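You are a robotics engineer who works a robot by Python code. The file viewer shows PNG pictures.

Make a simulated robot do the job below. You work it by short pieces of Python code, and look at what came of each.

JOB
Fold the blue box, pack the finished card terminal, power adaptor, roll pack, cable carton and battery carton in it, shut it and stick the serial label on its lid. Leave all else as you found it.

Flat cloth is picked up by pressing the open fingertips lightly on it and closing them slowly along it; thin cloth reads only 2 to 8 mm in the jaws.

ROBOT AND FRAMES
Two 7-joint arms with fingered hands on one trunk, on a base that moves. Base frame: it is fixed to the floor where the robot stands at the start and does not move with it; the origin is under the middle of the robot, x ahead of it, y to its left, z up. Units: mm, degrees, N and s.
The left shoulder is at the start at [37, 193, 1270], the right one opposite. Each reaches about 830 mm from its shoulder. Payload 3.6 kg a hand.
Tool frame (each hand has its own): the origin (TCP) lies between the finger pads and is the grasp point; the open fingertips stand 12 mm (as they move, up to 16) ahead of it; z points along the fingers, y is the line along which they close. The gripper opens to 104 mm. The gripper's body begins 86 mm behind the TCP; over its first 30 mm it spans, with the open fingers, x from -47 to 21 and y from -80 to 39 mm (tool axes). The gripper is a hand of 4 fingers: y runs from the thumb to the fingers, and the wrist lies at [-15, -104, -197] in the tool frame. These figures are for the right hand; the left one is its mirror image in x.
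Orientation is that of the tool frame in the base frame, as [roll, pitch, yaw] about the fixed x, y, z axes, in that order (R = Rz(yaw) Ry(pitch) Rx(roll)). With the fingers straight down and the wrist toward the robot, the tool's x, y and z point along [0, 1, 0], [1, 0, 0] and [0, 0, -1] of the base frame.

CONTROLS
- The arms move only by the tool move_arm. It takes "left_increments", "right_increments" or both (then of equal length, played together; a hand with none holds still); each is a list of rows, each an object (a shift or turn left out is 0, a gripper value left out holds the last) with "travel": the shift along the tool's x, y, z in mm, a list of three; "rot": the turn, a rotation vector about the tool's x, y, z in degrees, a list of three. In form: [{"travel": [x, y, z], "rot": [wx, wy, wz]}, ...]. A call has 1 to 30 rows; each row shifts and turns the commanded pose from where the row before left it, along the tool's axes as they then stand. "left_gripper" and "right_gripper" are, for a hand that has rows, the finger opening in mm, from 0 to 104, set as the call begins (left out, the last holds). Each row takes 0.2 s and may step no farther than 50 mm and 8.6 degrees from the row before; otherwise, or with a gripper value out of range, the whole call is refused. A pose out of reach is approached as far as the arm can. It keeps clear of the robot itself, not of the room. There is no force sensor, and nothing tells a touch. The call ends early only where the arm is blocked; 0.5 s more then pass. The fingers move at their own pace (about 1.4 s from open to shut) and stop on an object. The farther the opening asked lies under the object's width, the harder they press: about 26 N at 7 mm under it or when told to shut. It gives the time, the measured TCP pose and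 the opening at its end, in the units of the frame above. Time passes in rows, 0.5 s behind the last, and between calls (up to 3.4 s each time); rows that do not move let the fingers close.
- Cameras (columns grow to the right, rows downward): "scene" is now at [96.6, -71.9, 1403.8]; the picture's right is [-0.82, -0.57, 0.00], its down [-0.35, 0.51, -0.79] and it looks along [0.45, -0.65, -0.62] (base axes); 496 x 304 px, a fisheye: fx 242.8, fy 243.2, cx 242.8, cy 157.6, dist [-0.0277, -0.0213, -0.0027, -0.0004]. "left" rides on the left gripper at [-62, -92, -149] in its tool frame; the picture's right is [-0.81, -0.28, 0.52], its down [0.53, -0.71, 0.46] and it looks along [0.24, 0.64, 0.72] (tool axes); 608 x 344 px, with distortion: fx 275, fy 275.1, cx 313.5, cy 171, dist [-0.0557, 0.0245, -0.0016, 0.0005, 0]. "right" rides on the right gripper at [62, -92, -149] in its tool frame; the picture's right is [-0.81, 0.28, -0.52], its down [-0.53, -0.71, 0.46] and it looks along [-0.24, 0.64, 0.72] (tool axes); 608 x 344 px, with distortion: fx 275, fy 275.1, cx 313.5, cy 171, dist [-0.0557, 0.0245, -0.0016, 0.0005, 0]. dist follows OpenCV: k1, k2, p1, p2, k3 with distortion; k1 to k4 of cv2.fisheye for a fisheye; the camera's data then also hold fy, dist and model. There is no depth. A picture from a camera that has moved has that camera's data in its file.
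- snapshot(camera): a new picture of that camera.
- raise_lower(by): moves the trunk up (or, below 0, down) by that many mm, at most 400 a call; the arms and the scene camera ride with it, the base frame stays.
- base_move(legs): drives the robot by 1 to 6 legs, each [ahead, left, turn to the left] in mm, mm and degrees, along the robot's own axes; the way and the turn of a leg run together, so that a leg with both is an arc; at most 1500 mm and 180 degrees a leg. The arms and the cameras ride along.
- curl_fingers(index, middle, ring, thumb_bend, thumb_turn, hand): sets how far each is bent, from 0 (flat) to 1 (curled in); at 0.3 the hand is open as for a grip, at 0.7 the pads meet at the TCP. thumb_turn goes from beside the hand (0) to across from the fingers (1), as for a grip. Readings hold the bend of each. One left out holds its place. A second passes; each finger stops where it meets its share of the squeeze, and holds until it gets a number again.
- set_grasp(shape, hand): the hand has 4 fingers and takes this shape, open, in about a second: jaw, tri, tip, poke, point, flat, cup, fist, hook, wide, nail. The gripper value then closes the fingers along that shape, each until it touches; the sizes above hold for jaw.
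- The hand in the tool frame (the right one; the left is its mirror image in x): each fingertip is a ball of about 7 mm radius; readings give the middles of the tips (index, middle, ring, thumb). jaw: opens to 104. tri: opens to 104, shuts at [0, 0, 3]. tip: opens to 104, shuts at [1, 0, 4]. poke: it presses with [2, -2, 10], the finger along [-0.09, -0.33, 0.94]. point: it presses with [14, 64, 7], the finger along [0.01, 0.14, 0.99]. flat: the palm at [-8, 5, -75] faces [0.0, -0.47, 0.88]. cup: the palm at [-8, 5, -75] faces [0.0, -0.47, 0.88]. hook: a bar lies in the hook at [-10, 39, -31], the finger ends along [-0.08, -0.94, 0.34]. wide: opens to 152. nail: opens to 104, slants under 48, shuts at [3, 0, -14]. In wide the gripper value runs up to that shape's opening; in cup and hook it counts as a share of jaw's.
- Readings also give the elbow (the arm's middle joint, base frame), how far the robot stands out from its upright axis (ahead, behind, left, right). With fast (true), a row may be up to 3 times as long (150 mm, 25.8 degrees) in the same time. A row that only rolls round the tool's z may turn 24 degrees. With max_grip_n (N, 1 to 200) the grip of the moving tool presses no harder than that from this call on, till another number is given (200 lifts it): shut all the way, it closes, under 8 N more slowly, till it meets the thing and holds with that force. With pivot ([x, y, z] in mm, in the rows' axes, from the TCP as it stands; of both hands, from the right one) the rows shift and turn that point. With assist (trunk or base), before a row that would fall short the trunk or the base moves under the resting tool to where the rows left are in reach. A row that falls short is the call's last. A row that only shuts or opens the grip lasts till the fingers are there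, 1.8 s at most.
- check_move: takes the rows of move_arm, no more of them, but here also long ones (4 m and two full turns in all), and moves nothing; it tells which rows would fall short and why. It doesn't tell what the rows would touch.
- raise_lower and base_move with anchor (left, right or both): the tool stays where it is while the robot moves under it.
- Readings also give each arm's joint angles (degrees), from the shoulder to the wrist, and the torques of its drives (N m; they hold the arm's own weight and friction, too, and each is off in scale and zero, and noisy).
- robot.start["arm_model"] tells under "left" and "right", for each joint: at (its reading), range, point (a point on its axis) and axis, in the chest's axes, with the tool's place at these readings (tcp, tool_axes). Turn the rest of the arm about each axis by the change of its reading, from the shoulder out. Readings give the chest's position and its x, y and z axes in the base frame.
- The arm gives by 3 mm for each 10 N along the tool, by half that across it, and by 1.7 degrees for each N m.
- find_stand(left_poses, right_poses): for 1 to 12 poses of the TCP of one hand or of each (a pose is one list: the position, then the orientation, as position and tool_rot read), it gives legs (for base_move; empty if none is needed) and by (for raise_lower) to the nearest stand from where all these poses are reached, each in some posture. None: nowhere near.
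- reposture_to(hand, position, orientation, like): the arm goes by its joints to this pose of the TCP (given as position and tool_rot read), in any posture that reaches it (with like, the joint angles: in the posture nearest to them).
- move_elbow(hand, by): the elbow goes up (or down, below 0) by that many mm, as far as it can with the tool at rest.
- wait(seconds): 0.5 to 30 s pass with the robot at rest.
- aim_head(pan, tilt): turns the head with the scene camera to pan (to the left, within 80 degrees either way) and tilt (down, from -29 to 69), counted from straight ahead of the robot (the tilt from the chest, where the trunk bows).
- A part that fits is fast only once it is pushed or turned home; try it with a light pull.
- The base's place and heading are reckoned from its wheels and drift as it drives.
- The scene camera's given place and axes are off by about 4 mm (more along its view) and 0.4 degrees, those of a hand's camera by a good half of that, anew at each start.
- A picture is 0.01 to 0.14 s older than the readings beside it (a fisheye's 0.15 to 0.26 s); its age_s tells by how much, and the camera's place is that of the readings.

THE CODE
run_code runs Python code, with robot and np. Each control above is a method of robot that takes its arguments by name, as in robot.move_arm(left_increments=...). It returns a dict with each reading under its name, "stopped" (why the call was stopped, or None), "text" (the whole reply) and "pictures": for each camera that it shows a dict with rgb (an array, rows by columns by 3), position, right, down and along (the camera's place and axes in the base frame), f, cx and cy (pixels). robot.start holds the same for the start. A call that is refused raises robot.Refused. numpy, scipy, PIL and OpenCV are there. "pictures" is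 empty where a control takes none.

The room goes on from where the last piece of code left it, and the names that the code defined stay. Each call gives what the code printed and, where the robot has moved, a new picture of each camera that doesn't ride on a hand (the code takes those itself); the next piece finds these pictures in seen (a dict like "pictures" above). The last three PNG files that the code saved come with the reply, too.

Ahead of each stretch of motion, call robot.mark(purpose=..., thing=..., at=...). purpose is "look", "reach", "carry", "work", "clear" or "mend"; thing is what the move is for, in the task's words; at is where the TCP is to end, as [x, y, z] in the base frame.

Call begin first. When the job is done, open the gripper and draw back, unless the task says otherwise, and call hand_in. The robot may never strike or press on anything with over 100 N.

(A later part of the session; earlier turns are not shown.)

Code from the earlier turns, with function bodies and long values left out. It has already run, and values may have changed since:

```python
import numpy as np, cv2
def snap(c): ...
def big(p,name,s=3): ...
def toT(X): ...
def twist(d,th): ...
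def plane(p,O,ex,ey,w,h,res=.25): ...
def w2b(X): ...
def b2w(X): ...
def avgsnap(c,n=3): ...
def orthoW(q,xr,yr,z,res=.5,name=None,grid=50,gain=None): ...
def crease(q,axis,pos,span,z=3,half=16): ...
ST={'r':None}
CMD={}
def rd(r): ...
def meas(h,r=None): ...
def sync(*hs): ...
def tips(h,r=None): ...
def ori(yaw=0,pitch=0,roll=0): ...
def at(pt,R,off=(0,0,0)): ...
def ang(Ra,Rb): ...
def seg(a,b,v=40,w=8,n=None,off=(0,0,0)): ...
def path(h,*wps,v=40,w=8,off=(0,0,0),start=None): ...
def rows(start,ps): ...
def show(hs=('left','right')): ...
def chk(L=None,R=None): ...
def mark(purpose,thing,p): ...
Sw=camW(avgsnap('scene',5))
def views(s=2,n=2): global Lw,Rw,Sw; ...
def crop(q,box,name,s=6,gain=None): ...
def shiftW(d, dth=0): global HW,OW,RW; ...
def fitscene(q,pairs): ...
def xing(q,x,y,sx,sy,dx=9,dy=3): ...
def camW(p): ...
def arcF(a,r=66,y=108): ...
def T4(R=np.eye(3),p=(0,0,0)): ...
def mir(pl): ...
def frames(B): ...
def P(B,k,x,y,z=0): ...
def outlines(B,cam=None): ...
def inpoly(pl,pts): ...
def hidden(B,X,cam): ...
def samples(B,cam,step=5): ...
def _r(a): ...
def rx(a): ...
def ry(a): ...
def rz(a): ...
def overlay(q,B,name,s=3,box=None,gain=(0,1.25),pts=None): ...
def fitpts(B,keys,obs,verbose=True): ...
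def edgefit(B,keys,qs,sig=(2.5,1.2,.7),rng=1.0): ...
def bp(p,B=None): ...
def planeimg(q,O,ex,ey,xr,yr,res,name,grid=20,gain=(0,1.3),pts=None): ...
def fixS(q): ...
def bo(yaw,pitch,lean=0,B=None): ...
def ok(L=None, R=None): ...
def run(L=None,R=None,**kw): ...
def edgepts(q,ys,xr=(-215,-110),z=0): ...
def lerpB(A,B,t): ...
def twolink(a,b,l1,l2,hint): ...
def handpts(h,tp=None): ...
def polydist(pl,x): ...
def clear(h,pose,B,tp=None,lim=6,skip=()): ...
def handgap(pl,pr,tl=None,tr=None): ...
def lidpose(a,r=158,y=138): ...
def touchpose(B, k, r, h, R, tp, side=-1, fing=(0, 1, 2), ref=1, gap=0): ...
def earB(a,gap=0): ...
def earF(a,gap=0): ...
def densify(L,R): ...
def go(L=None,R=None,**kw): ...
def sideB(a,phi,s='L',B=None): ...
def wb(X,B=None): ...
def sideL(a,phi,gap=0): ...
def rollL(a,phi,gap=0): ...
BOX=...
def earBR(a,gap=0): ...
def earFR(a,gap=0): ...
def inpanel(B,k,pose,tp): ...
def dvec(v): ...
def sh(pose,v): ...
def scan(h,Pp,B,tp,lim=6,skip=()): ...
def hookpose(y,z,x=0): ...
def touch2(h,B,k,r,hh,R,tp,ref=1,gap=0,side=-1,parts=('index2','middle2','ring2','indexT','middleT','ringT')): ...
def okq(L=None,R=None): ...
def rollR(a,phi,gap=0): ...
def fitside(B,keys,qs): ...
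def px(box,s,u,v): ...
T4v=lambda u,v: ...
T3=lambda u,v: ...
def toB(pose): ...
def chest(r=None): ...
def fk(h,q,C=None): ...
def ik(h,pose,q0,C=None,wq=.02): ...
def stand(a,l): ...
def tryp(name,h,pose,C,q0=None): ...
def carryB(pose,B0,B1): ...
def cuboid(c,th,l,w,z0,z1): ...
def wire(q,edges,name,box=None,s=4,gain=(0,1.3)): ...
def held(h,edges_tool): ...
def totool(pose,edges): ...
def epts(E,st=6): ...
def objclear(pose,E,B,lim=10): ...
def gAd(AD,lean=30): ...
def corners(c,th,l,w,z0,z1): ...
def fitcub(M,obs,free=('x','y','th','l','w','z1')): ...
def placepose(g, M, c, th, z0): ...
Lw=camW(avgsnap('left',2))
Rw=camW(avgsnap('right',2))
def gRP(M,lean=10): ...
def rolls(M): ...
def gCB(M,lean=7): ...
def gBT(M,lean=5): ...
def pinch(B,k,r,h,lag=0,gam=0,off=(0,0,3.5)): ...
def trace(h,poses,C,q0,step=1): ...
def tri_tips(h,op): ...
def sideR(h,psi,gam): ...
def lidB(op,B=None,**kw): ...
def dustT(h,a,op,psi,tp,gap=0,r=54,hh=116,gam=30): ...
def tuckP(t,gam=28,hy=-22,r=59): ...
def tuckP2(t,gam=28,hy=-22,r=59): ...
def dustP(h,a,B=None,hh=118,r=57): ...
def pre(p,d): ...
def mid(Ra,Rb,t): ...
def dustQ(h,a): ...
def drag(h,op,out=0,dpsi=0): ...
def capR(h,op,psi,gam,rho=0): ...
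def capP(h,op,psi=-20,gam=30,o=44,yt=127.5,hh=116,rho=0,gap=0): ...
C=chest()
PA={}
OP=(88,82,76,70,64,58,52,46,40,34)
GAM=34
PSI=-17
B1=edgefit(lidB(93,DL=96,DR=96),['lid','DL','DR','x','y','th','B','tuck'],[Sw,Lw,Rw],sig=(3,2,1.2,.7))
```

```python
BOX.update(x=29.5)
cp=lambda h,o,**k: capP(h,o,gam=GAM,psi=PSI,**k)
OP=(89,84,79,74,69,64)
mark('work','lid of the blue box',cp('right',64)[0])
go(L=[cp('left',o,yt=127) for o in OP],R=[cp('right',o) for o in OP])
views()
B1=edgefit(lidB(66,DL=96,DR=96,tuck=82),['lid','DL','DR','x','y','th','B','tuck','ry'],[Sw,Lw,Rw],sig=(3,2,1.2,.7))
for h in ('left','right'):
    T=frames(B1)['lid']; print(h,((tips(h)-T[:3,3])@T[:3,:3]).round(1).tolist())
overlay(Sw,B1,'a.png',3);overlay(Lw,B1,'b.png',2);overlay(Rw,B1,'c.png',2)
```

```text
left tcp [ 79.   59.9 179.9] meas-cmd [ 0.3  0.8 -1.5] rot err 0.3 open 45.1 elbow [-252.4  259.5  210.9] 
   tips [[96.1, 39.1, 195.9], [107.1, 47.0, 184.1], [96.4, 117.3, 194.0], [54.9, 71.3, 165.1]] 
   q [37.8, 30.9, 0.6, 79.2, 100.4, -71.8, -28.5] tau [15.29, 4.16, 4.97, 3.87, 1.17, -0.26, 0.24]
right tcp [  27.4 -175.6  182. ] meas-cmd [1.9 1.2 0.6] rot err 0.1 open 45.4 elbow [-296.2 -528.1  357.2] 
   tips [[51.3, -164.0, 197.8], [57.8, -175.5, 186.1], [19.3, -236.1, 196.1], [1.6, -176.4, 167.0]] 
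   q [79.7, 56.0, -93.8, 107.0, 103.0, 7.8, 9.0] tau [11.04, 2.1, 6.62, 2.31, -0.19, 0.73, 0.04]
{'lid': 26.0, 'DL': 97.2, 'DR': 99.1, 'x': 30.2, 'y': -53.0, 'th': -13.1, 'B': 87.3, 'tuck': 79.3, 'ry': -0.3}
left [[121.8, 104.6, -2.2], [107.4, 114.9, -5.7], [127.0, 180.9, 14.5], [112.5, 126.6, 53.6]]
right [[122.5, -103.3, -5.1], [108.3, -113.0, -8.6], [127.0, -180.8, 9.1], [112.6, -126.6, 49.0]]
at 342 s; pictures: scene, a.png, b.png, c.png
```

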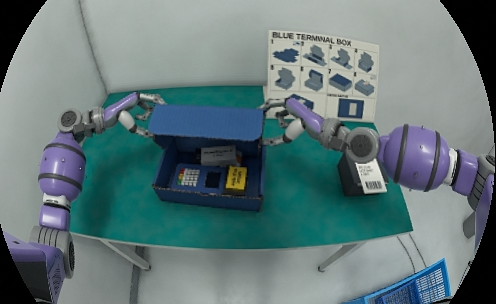

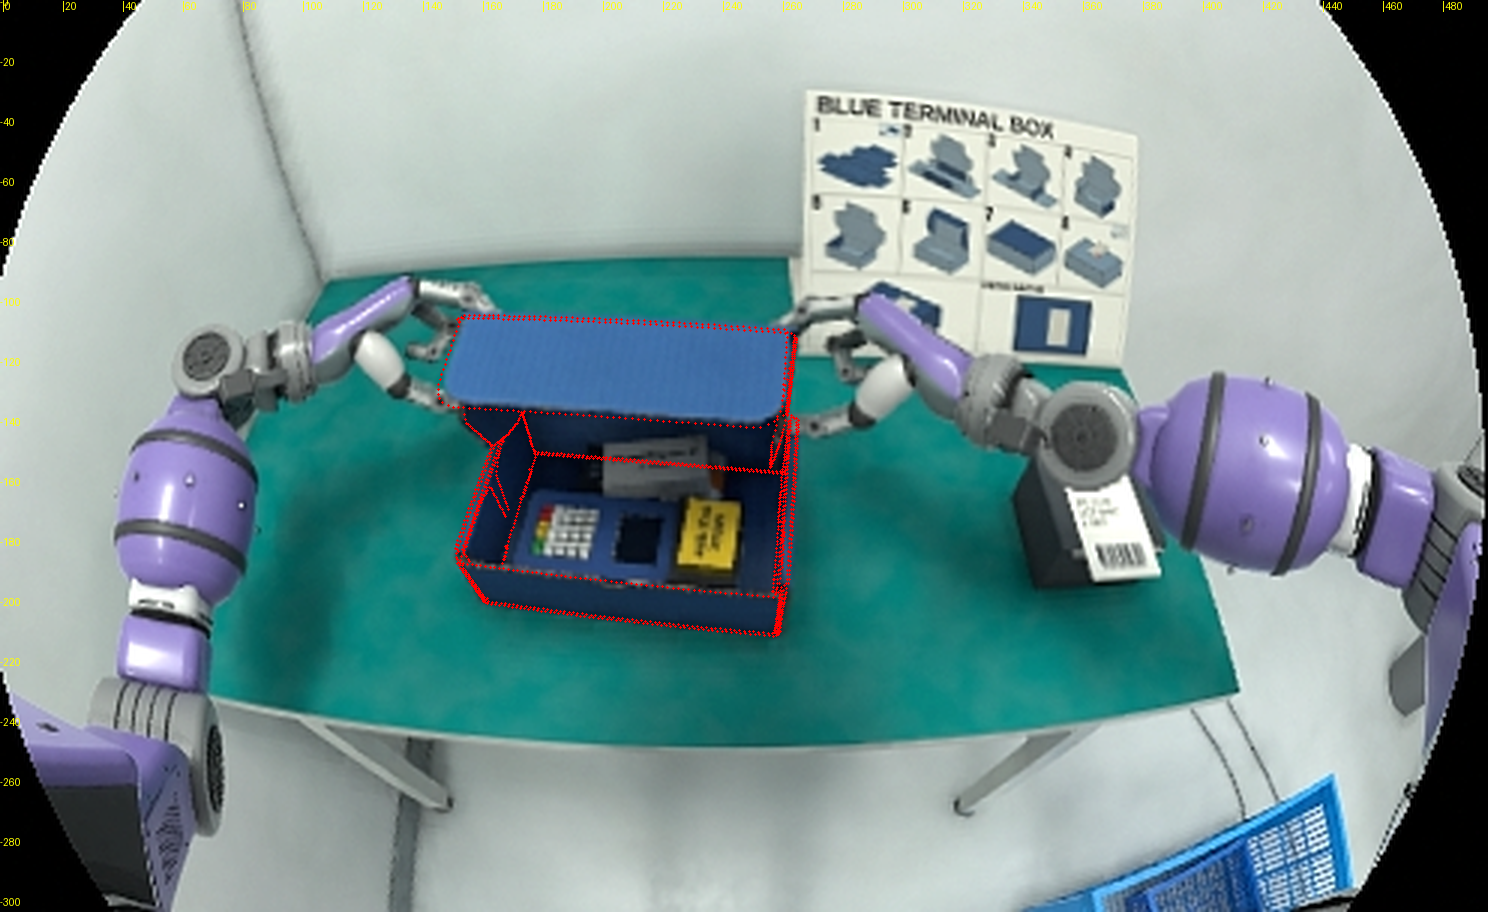

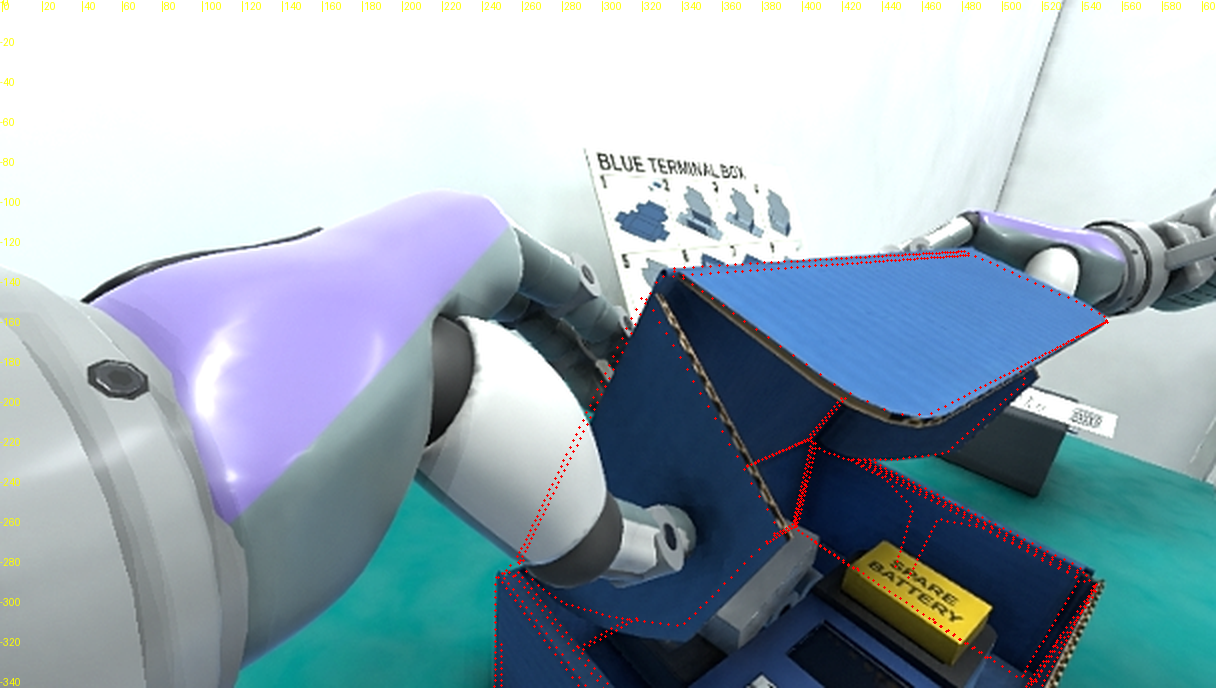

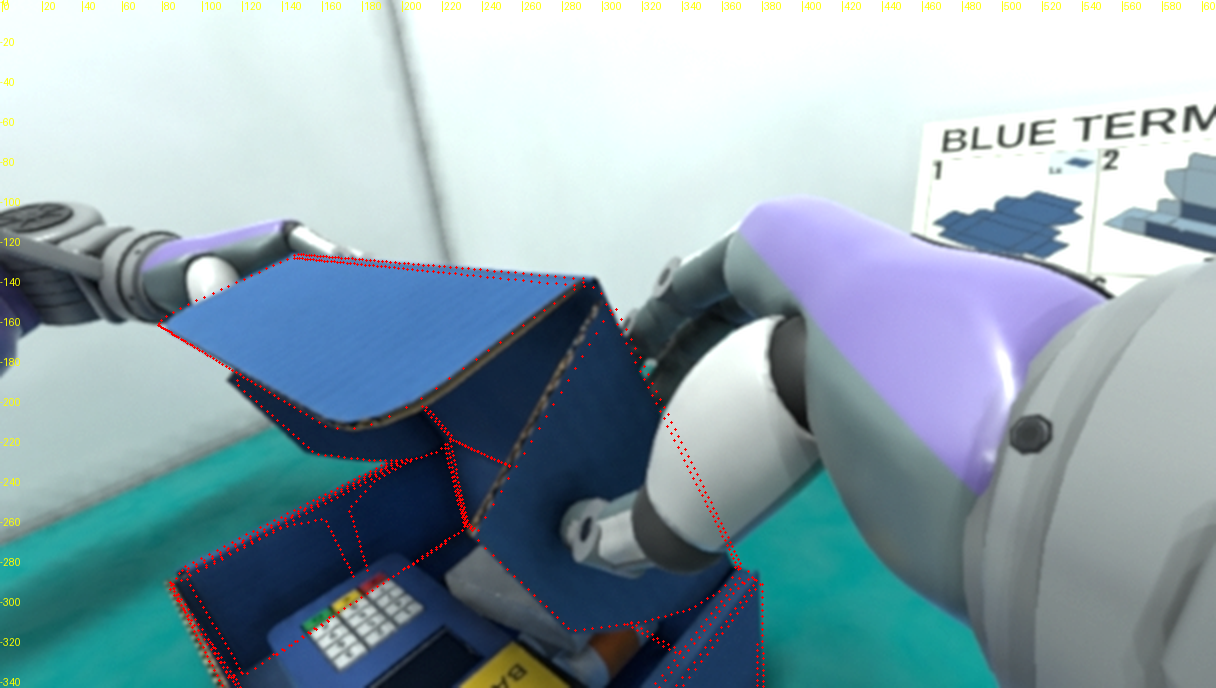

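```python
BOX.update(x=29.8,y=-53.2,th=-12.9,tuck=81)
def lidP(h,op,R,hh,y,tp,press=0,ref=0):
    T=frames(lidB(op))['lid']; return ((T@[hh,y,-8.5+press,1])[:3]-R@np.array(tp[ref],float),R)
def tuckT(op,t,R,tp,r=58,y=15,gap=0):
    T=frames(lidB(op,tuck=t))['tuck']; return ((T@[r,y,-8.5-gap,1])[:3]-R@np.array(tp[3],float),R)
OP=(58,52,46,40,34)
L1=[cp('left',o,yt=127) for o in OP]; R1=[cp('right',o) for o in OP]
tpL=tri_tips('left',44); tpR=tri_tips('right',70)
T=frames(lidB(34))['lid']; li=(L1[-1][0]+L1[-1][1]@tpL[0]-T[:3,3])@T[:3,:3]; print(li)
RL=capR('left',34,-42,GAM)
L2=seg(L1[-1],lidP('left',32,RL,li[0],li[1],tpL),n=10,off=tpL[0])
RR=bo(30,55)
e=tuckT(32,80,RR,tpR,gap=12)
a=R1[-1]
v0=sh(a,[-6,-14,10]); v1=(bp([-88,-140,160]),mid(a[1],RR,.3)); v2=(bp([-108,-70,165]),mid(a[1],RR,.7))
R2=seg(a,v0,n=1)+path('right',v1,v2,e,start=v0,v=34)
print(len(R2),wb(a[0]).round(),wb(e[0]).round())
L2=seg(L1[-1],L2[-1],n=len(R2),off=tpL[0])
B=lidB(34,DL=91,DR=91)
scan('right',R2[:2],B,tri_tips('right',54),lim=7); scan('right',R2[2:],B,tpR,lim=9); scan('left',L2[-1:],lidB(32,DL=91,DR=91),tpL,lim=9)
R3=[tuckT(op,t,RR,tpR) for op,t in ((32,82),(31,90),(30,98),(29,104),(26,104),(23,103))]
for (op,t),p in zip(((32,82),(31,90),(30,98),(29,104),(26,104),(23,103)),R3): print(op,t,wb(p[0]).round(),clear('right',p,lidB(op,tuck=t,DL=91,DR=91),tpR,lim=9))
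L3=[lidP('left',op,RL,li[0],li[1],tpL) for op in (32,31,30,29,26,23,15,8,0)]
print(clear('left',L3[-1],lidB(0,tuck=92,DL=91,DR=91),tpL,lim=9))
print(okq(L=L1+L2+L3,R=R1+R2+R3))
C=chest(); trace('left',L1+L2+L3,C,ST['r']['left_joint angles'],step=4); trace('right',R1+R2+R3,C,ST['r']['right_joint angles'],step=3)
```

```text
[122.2 104.1  -8.5]
9 [ -19. -121.  135.] [-91.  26. 180.]
right 1 [ -57. -138.  152.] {'index2/DR': 6, 'index2/lid': 4, 'index2/tuck': 6, 'indexT/DR': -1, 'indexT/lid': -2, 'indexT/tuck': 2, 'middleT/DR': 4, 'middleT/lid': 4}
right 0 [ -88. -140.  160.] {'middleT/lid': 6, 'middleT/tuck': 9}
right 1 [ -95. -117.  162.] {'middleT/lid': 9, 'middleT/tuck': 9}
right 2 [-101.  -93.  163.] {'thumbT/tuck': 8}
left 0 [-16. 130. 139.] {'index2/lid': 9, 'indexT/lid': 0, 'middleT/lid': 6}
32 82 [-81.  26. 171.] {'thumbT/tuck': 0}
31 90 [-76.  26. 162.] {'thumbT/tuck': 0}
30 98 [-70.  26. 154.] {'thumbT/tuck': 0}
29 104 [-65.  26. 148.] {'thumbT/tuck': 0}
26 104 [-66.  26. 139.] {'thumbT/tuck': 0}
23 103 [-68.  26. 130.] {'ring2/lid': 8, 'ring2/tuck': 8, 'thumbT/F': 4, 'thumbT/tuck': 0}
{'indexT/lid': 0, 'middle2/DL': 9, 'middle2/lid': 8, 'middleT/DL': 4, 'middleT/IL': 9, 'middleT/SL': 9, 'middleT/lid': -3, 'thumbT/OL': 5}
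ok
  0 [12, 121, 174] e0.0 [34, 30, 4, 81, 102, -71, -36] elb [-267, 257, 200] wr [20, 273, 230] sw 494
  4 [-19, 121, 135] e0.0 [26, 21, 14, 77, 112, -77, -70] elb [-307, 225, 168] wr [-24, 283, 148] sw 505
  8 [-18, 125, 136] e0.0 [30, 26, 9, 77, 108, -80, -70] elb [-286, 244, 184] wr [0, 288, 182] sw 506
  12 [-17, 129, 139] e0.0 [35, 29, 4, 77, 103, -84, -70] elb [-265, 257, 201] wr [23, 285, 216] sw 507
  16 [-19, 130, 136] e0.0 [35, 30, 3, 77, 102, -85, -71] elb [-262, 260, 204] wr [26, 284, 221] sw 507
  20 [-33, 130, 107] e0.0 [32, 29, 4, 76, 102, -85, -75] elb [-276, 258, 196] wr [12, 287, 193] sw 510
  22 [-39, 130, 76] e0.0 [31, 28, 3, 71, 102, -85, -80] elb [-280, 253, 191] wr [6, 288, 161] sw 522
  0 [12, -121, 174] e0.0 [77, 57, -94, 109, 99, 14, 6] elb [-308, -529, 349] wr [-121, -343, 231] sw 398
  3 [-13, -121, 146] e0.0 [69, 55, -98, 107, 82, 32, 0] elb [-318, -522, 322] wr [-158, -335, 171] sw 405
  6 [-57, -138, 152] e0.0 [63, 60, -98, 117, 87, 39, -19] elb [-350, -536, 323] wr [-216, -330, 170] sw 365
  9 [-101, -93, 163] e0.0 [57, 52, -99, 129, 111, 55, -63] elb [-339, -509, 282] wr [-277, -242, 189] sw 310
  12 [-97, -6, 175] e0.0 [55, 30, -96, 124, 124, 71, -88] elb [-286, -415, 224] wr [-269, -127, 203] sw 332
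  15 [-76, 26, 162] e0.0 [55, 22, -95, 115, 125, 71, -89] elb [-270, -378, 213] wr [-246, -90, 190] sw 370
  18 [-66, 26, 139] e0.0 [55, 22, -96, 110, 122, 69, -85] elb [-272, -376, 211] wr [-236, -92, 167] sw 390
  19 [-68, 26, 130] e0.0 [54, 21, -96, 109, 121, 69, -83] elb [-275, -375, 209] wr [-238, -92, 158] sw 396
at 342 s; pictures: scene
```

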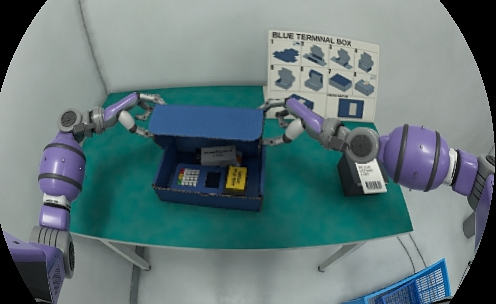

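```python
v0=sh(a,[-8,-20,20]); v1=(bp([-82,-150,178]),mid(a[1],RR,.3)); v2=(bp([-112,-70,180]),mid(a[1],RR,.7))
R2=seg(a,v0,n=1)+path('right',v1,v2,e,start=v0,v=36)
L2=seg(L1[-1],L2[-1],n=len(R2),off=tpL[0])
scan('right',R2[:2],B,tri_tips('right',50),lim=7); scan('right',R2[2:],lidB(35,DL=91,DR=91,tuck=79),tpR,lim=7)
mark('work','lid of the blue box',R1[-1][0])
go(L=L1,R=R1,quiet=True)
views()
B1=edgefit(lidB(36,DL=96,DR=96,tuck=80),['lid','DL','DR','x','y','th','B','tuck','F'],[Sw,Lw,Rw],sig=(2,1.2,.7))
for h in ('left','right'):
    T=frames(B1)['lid']; print(h,((tips(h)-T[:3,3])@T[:3,:3]).round(1).tolist())
overlay(Sw,B1,'a.png',3);overlay(Lw,B1,'b.png',2);overlay(Rw,B1,'c.png',2); show()
```

```text
right 6 [-91.  26. 180.] {'thumbT/tuck': 6}
{'lid': 54.7, 'DL': 97.4, 'DR': 98.1, 'x': 27.2, 'y': -54.2, 'th': -13.1, 'B': 89.0, 'tuck': 81.2, 'F': 87.5}
left [[121.1, 107.9, -4.0], [106.3, 118.2, -8.3], [126.0, 184.2, 11.6], [111.4, 130.2, 50.9]]
right [[119.4, -102.1, -6.1], [104.9, -111.6, -10.2], [123.5, -179.3, 7.7], [109.4, -125.0, 47.4]]
left tcp [ 39.1  70.8 133.7] meas-cmd [ 0.9  2.1 -1.2] rot err 0.5 open 44.7 elbow [-307.5  226.5  167.8] 
   tips [[44.6, 52.5, 157.9], [61.0, 59.2, 152.6], [49.0, 129.8, 148.2], [25.7, 79.8, 107.8]] 
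   q [25.4, 21.1, 13.6, 77.4, 111.9, -76.4, -70.7] tau [11.73, 4.66, 3.8, 3.73, 0.8, -0.34, 0.32]
right tcp [ -13.4 -166.5  135. ] meas-cmd [2.4 0.6 0.1] rot err 0.1 open 44.1 elbow [-317.  -515.4  307.5] 
   tips [[-0.5, -152.6, 158.5], [11.1, -165.1, 153.3], [-29.3, -225.2, 149.9], [-28.7, -169.5, 109.5]] 
   q [66.3, 53.6, -97.8, 104.3, 76.7, 36.8, -1.7] tau [9.17, 3.28, 5.69, 3.0, -0.49, 0.97, 0.07]
at 344 s; pictures: scene, a.png, b.png, c.png
```

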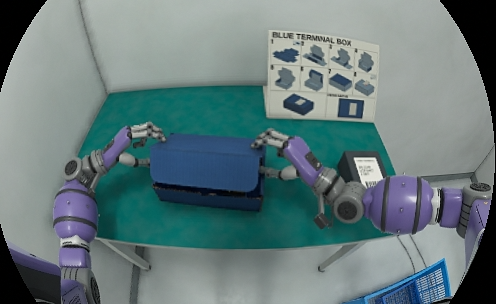

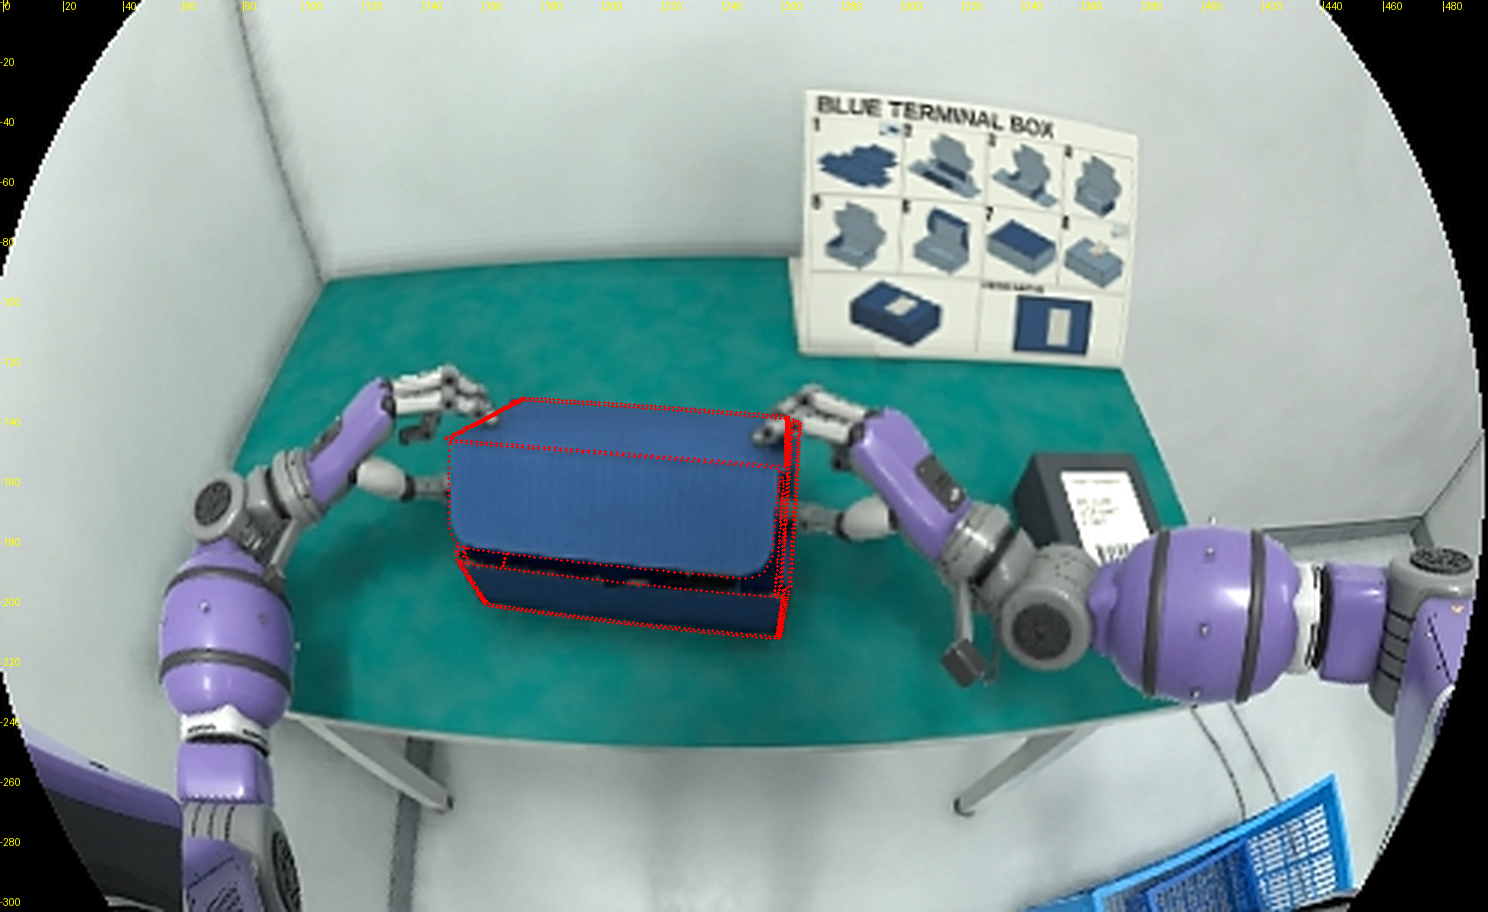

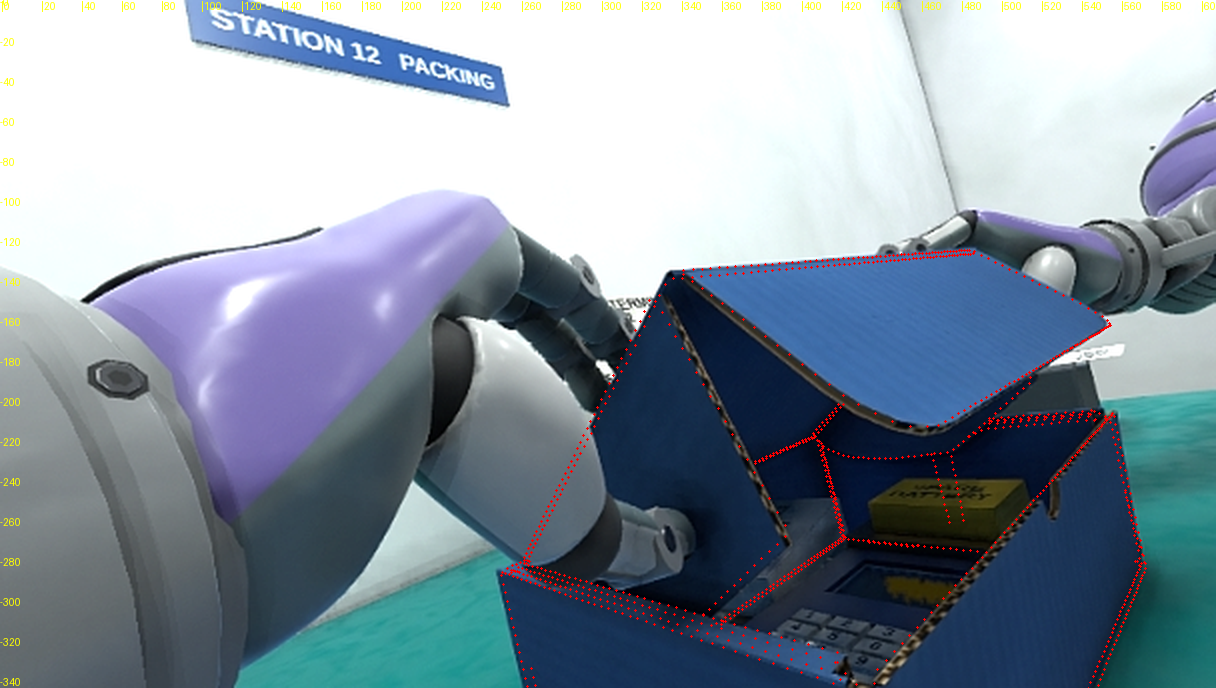

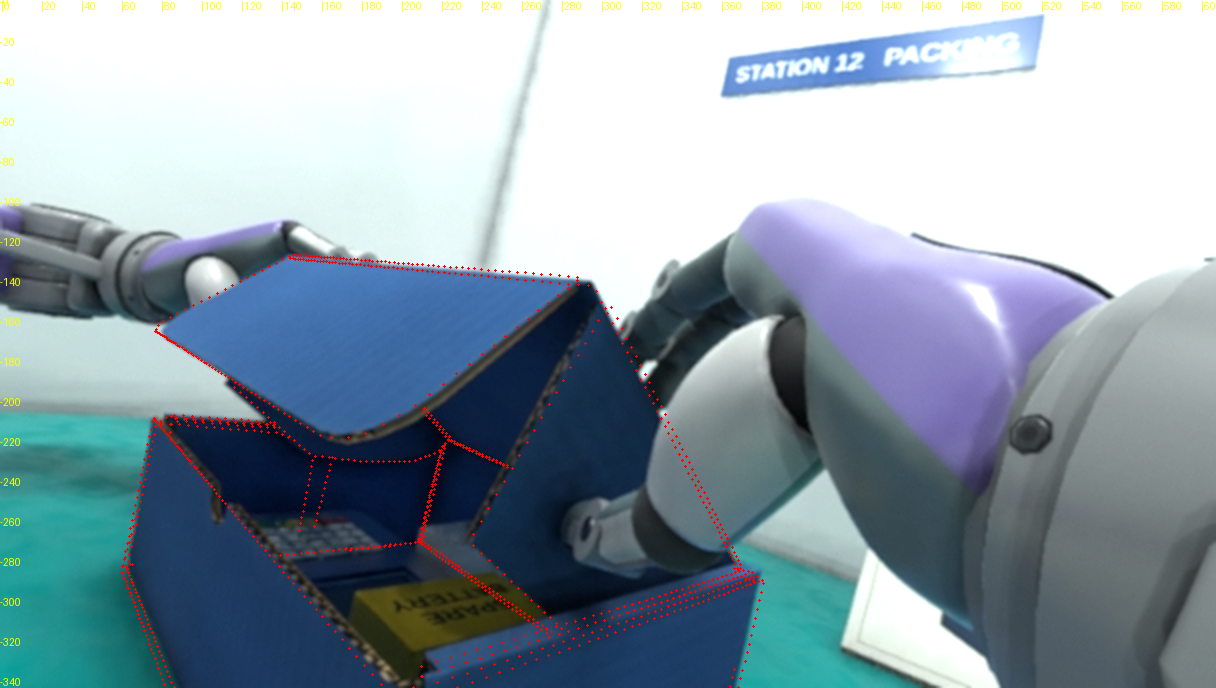

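```python
BOX.update(x=28.2,y=-53.8,th=-13.0,F=87.5,tuck=81)
e=tuckT(33.5,80,RR,tpR,gap=11)
R2=seg(CMD['right'],v0,n=1)+path('right',v1,v2,e,start=v0,v=36)
L2=seg(CMD['left'],L2[-1],n=len(R2),off=tpL[0])
mark('reach','tuck flap of the blue box',e[0])
go(L=L2,R=R2,rg=70)
views()
B1=edgefit(lidB(35,DL=91,DR=91,tuck=81),['lid','x','y','th','B','tuck','F'],[Sw,Lw,Rw],sig=(2,1.2,.7))
for h,k in (('left','lid'),('right','tuck')):
    T=frames(B1)[k]; print(h,((tips(h)-T[:3,3])@T[:3,:3]).round(1).tolist())
overlay(Sw,B1,'a.png',3);overlay(Lw,B1,'b.png',2);overlay(Rw,B1,'c.png',2)
```

```text
left tcp [ 43.6  77.3 137.7] meas-cmd [ 0.8  0.4 -1.6] rot err 0.6 open 43.8 elbow [-259.2  256.5  203.8] 
   tips [[42.1, 51.3, 154.2], [60.1, 55.0, 151.9], [65.2, 123.8, 171.8], [35.5, 97.4, 116.2]] 
   q [35.9, 30.2, 3.0, 76.4, 102.6, -84.8, -70.3] tau [14.19, 5.39, 5.29, 3.66, 0.93, -0.31, 0.25]
right tcp [-52.2  -6.7 184.5] meas-cmd [ 0.3  1.7 -0.4] rot err 0.4 open 70.3 elbow [-272.5 -378.3  209.1] 
   tips [[-28.3, 10.3, 216.9], [-23.9, -8.1, 216.3], [-92.6, -46.3, 211.2], [-74.1, -13.6, 147.9]] 
   q [54.3, 21.8, -93.4, 120.7, 126.2, 73.2, -94.7] tau [8.17, -1.37, 4.42, 4.77, -1.16, -0.2, 0.13]
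{'lid': 57.2, 'x': 27.7, 'y': -52.5, 'th': -12.5, 'B': 89.0, 'tuck': 80.8, 'F': 86.0}
left [[119.7, 104.5, -5.6], [104.5, 112.0, -13.0], [123.8, 180.2, -24.0], [112.3, 148.0, 35.2]]
right [[-18.6, 49.1, -37.8], [-23.8, 32.1, -31.3], [20.1, -20.1, -70.8], [58.8, 15.8, -19.6]]
at 346 s; pictures: scene, a.png, b.png, c.png
```

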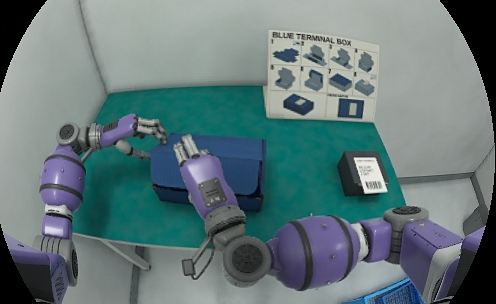

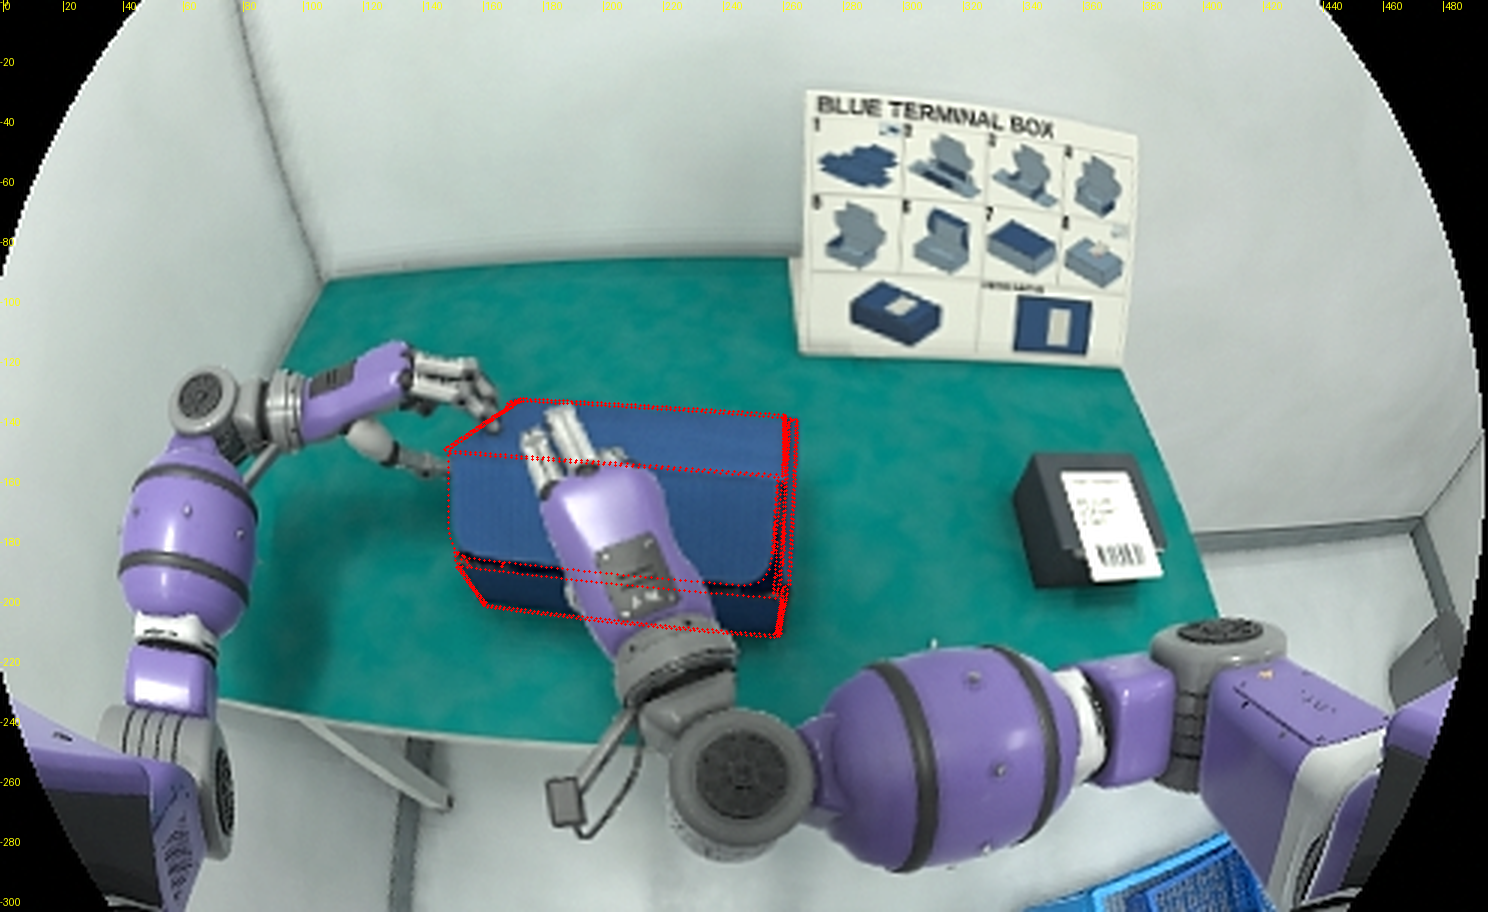

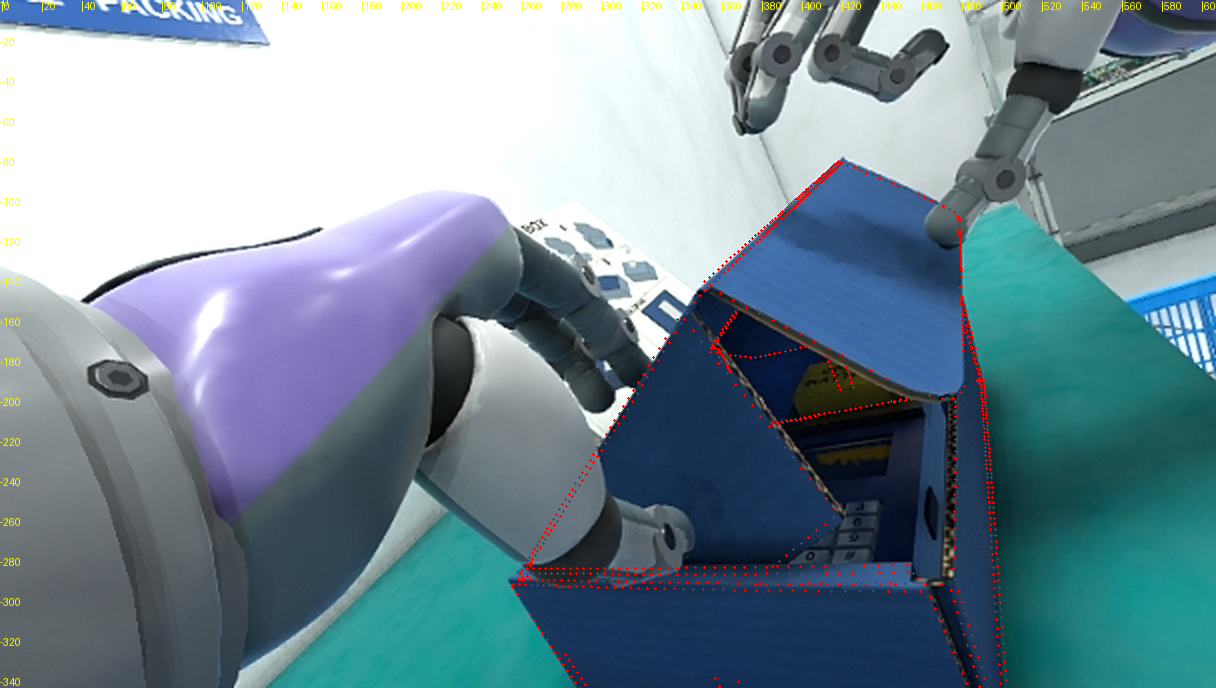

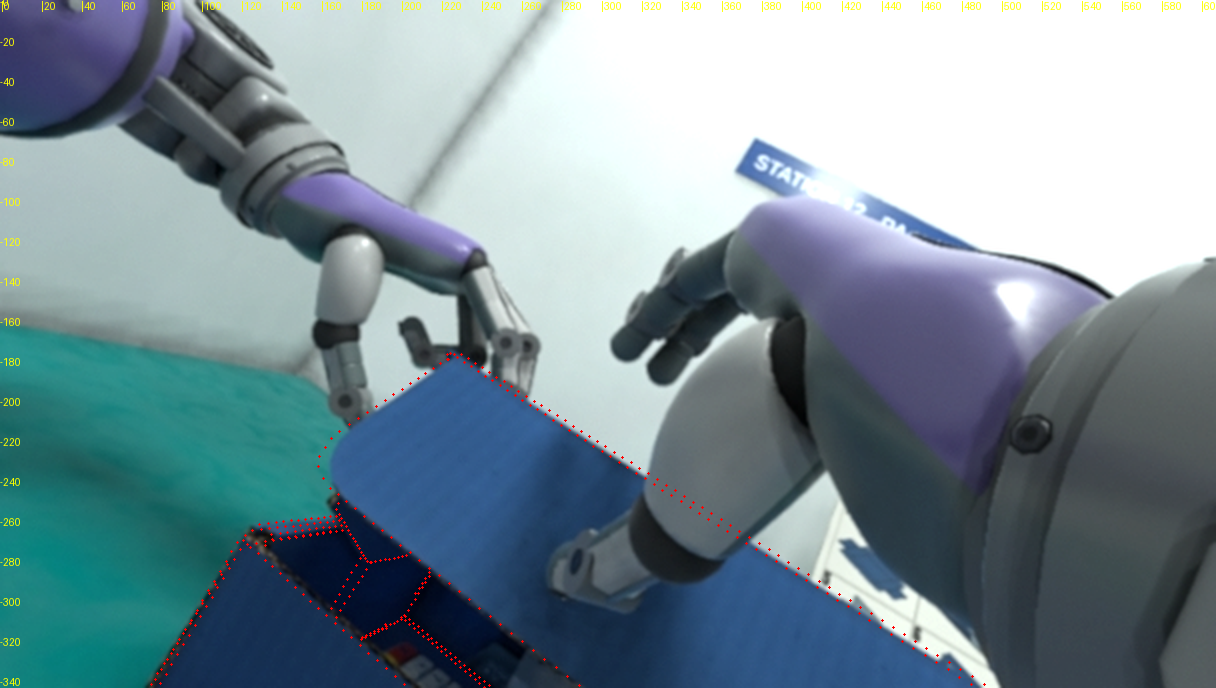

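```python
BOX.update(x=28.0,y=-53.2,th=-12.7,F=86.5)
S=((33.5,81),(32.8,88),(32,94),(31,99),(30,103),(29,105))
R3=[tuckT(op,t,RR,tpR,gap=-2*(t-81)/24) for op,t in S]
L3=[lidP('left',op-1.8,RL,li[0],li[1],tpL) for op,t in S]
mark('work','tuck flap of the blue box',R3[-1][0])
go(L=L3,R=R3)
views()
B1=edgefit(lidB(29,DL=91,DR=91,tuck=102),['lid','x','y','th','B','tuck','F'],[Sw,Lw,Rw],sig=(3,2,1.2,.7))
for h,k in (('left','lid'),('right','tuck')):
    T=frames(B1)[k]; print(h,((tips(h)-T[:3,3])@T[:3,:3]).round(1).tolist())
print('tip',wb((frames(B1)['tuck']@[77,0,0,1])[:3],B1),'wall',wb((frames(B1)['F']@[81.5,0,0,1])[:3],B1))
overlay(Sw,B1,'a.png',3);overlay(Lw,None,'b.png',5,box=(300,100,540,344),gain=(0,1.6));overlay(Rw,B1,'c.png',2)
```

```text
left tcp [ 34.9  79.2 129.5] meas-cmd [-0.2  0.9 -1.2] rot err 0.6 open 42.4 elbow [-270.2  264.4  201.5] 
   tips [[33.6, 52.9, 144.3], [51.5, 56.9, 143.8], [56.2, 125.7, 163.6], [26.8, 99.1, 107.9]] 
   q [33.9, 31.1, 2.3, 77.2, 104.1, -83.6, -71.5] tau [13.26, 4.82, 4.96, 3.75, 1.04, -0.21, 0.22]
right tcp [-25.9 -13.4 147.1] meas-cmd [ 0.9  0.9 -0.3] rot err 0.5 open 69.6 elbow [-276.1 -377.8  206.9] 
   tips [[-2.0, 3.6, 179.5], [2.4, -14.8, 178.8], [-66.3, -53.0, 173.8], [-47.1, -18.7, 110.1]] 
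   q [53.9, 22.1, -93.1, 112.2, 123.6, 67.9, -87.2] tau [8.35, -1.05, 5.04, 3.35, -1.06, 0.24, 0.03]
{'lid': 62.7, 'x': 28.0, 'y': -52.4, 'th': -12.7, 'B': 89.0, 'tuck': 106.2, 'F': 88.7}
left [[122.1, 104.0, -3.9], [107.2, 111.9, -11.4], [125.8, 180.0, -23.8], [119.6, 147.6, 36.0]]
right [[-19.8, 48.1, 16.5], [-20.9, 31.1, 24.8], [-3.8, -21.3, -31.5], [56.2, 16.4, -7.3]]
tip [-77.8  -0.   88.2] wall [-88.3   0.   83. ]
at 348 s; pictures: scene, a.png, b.png, c.png
```

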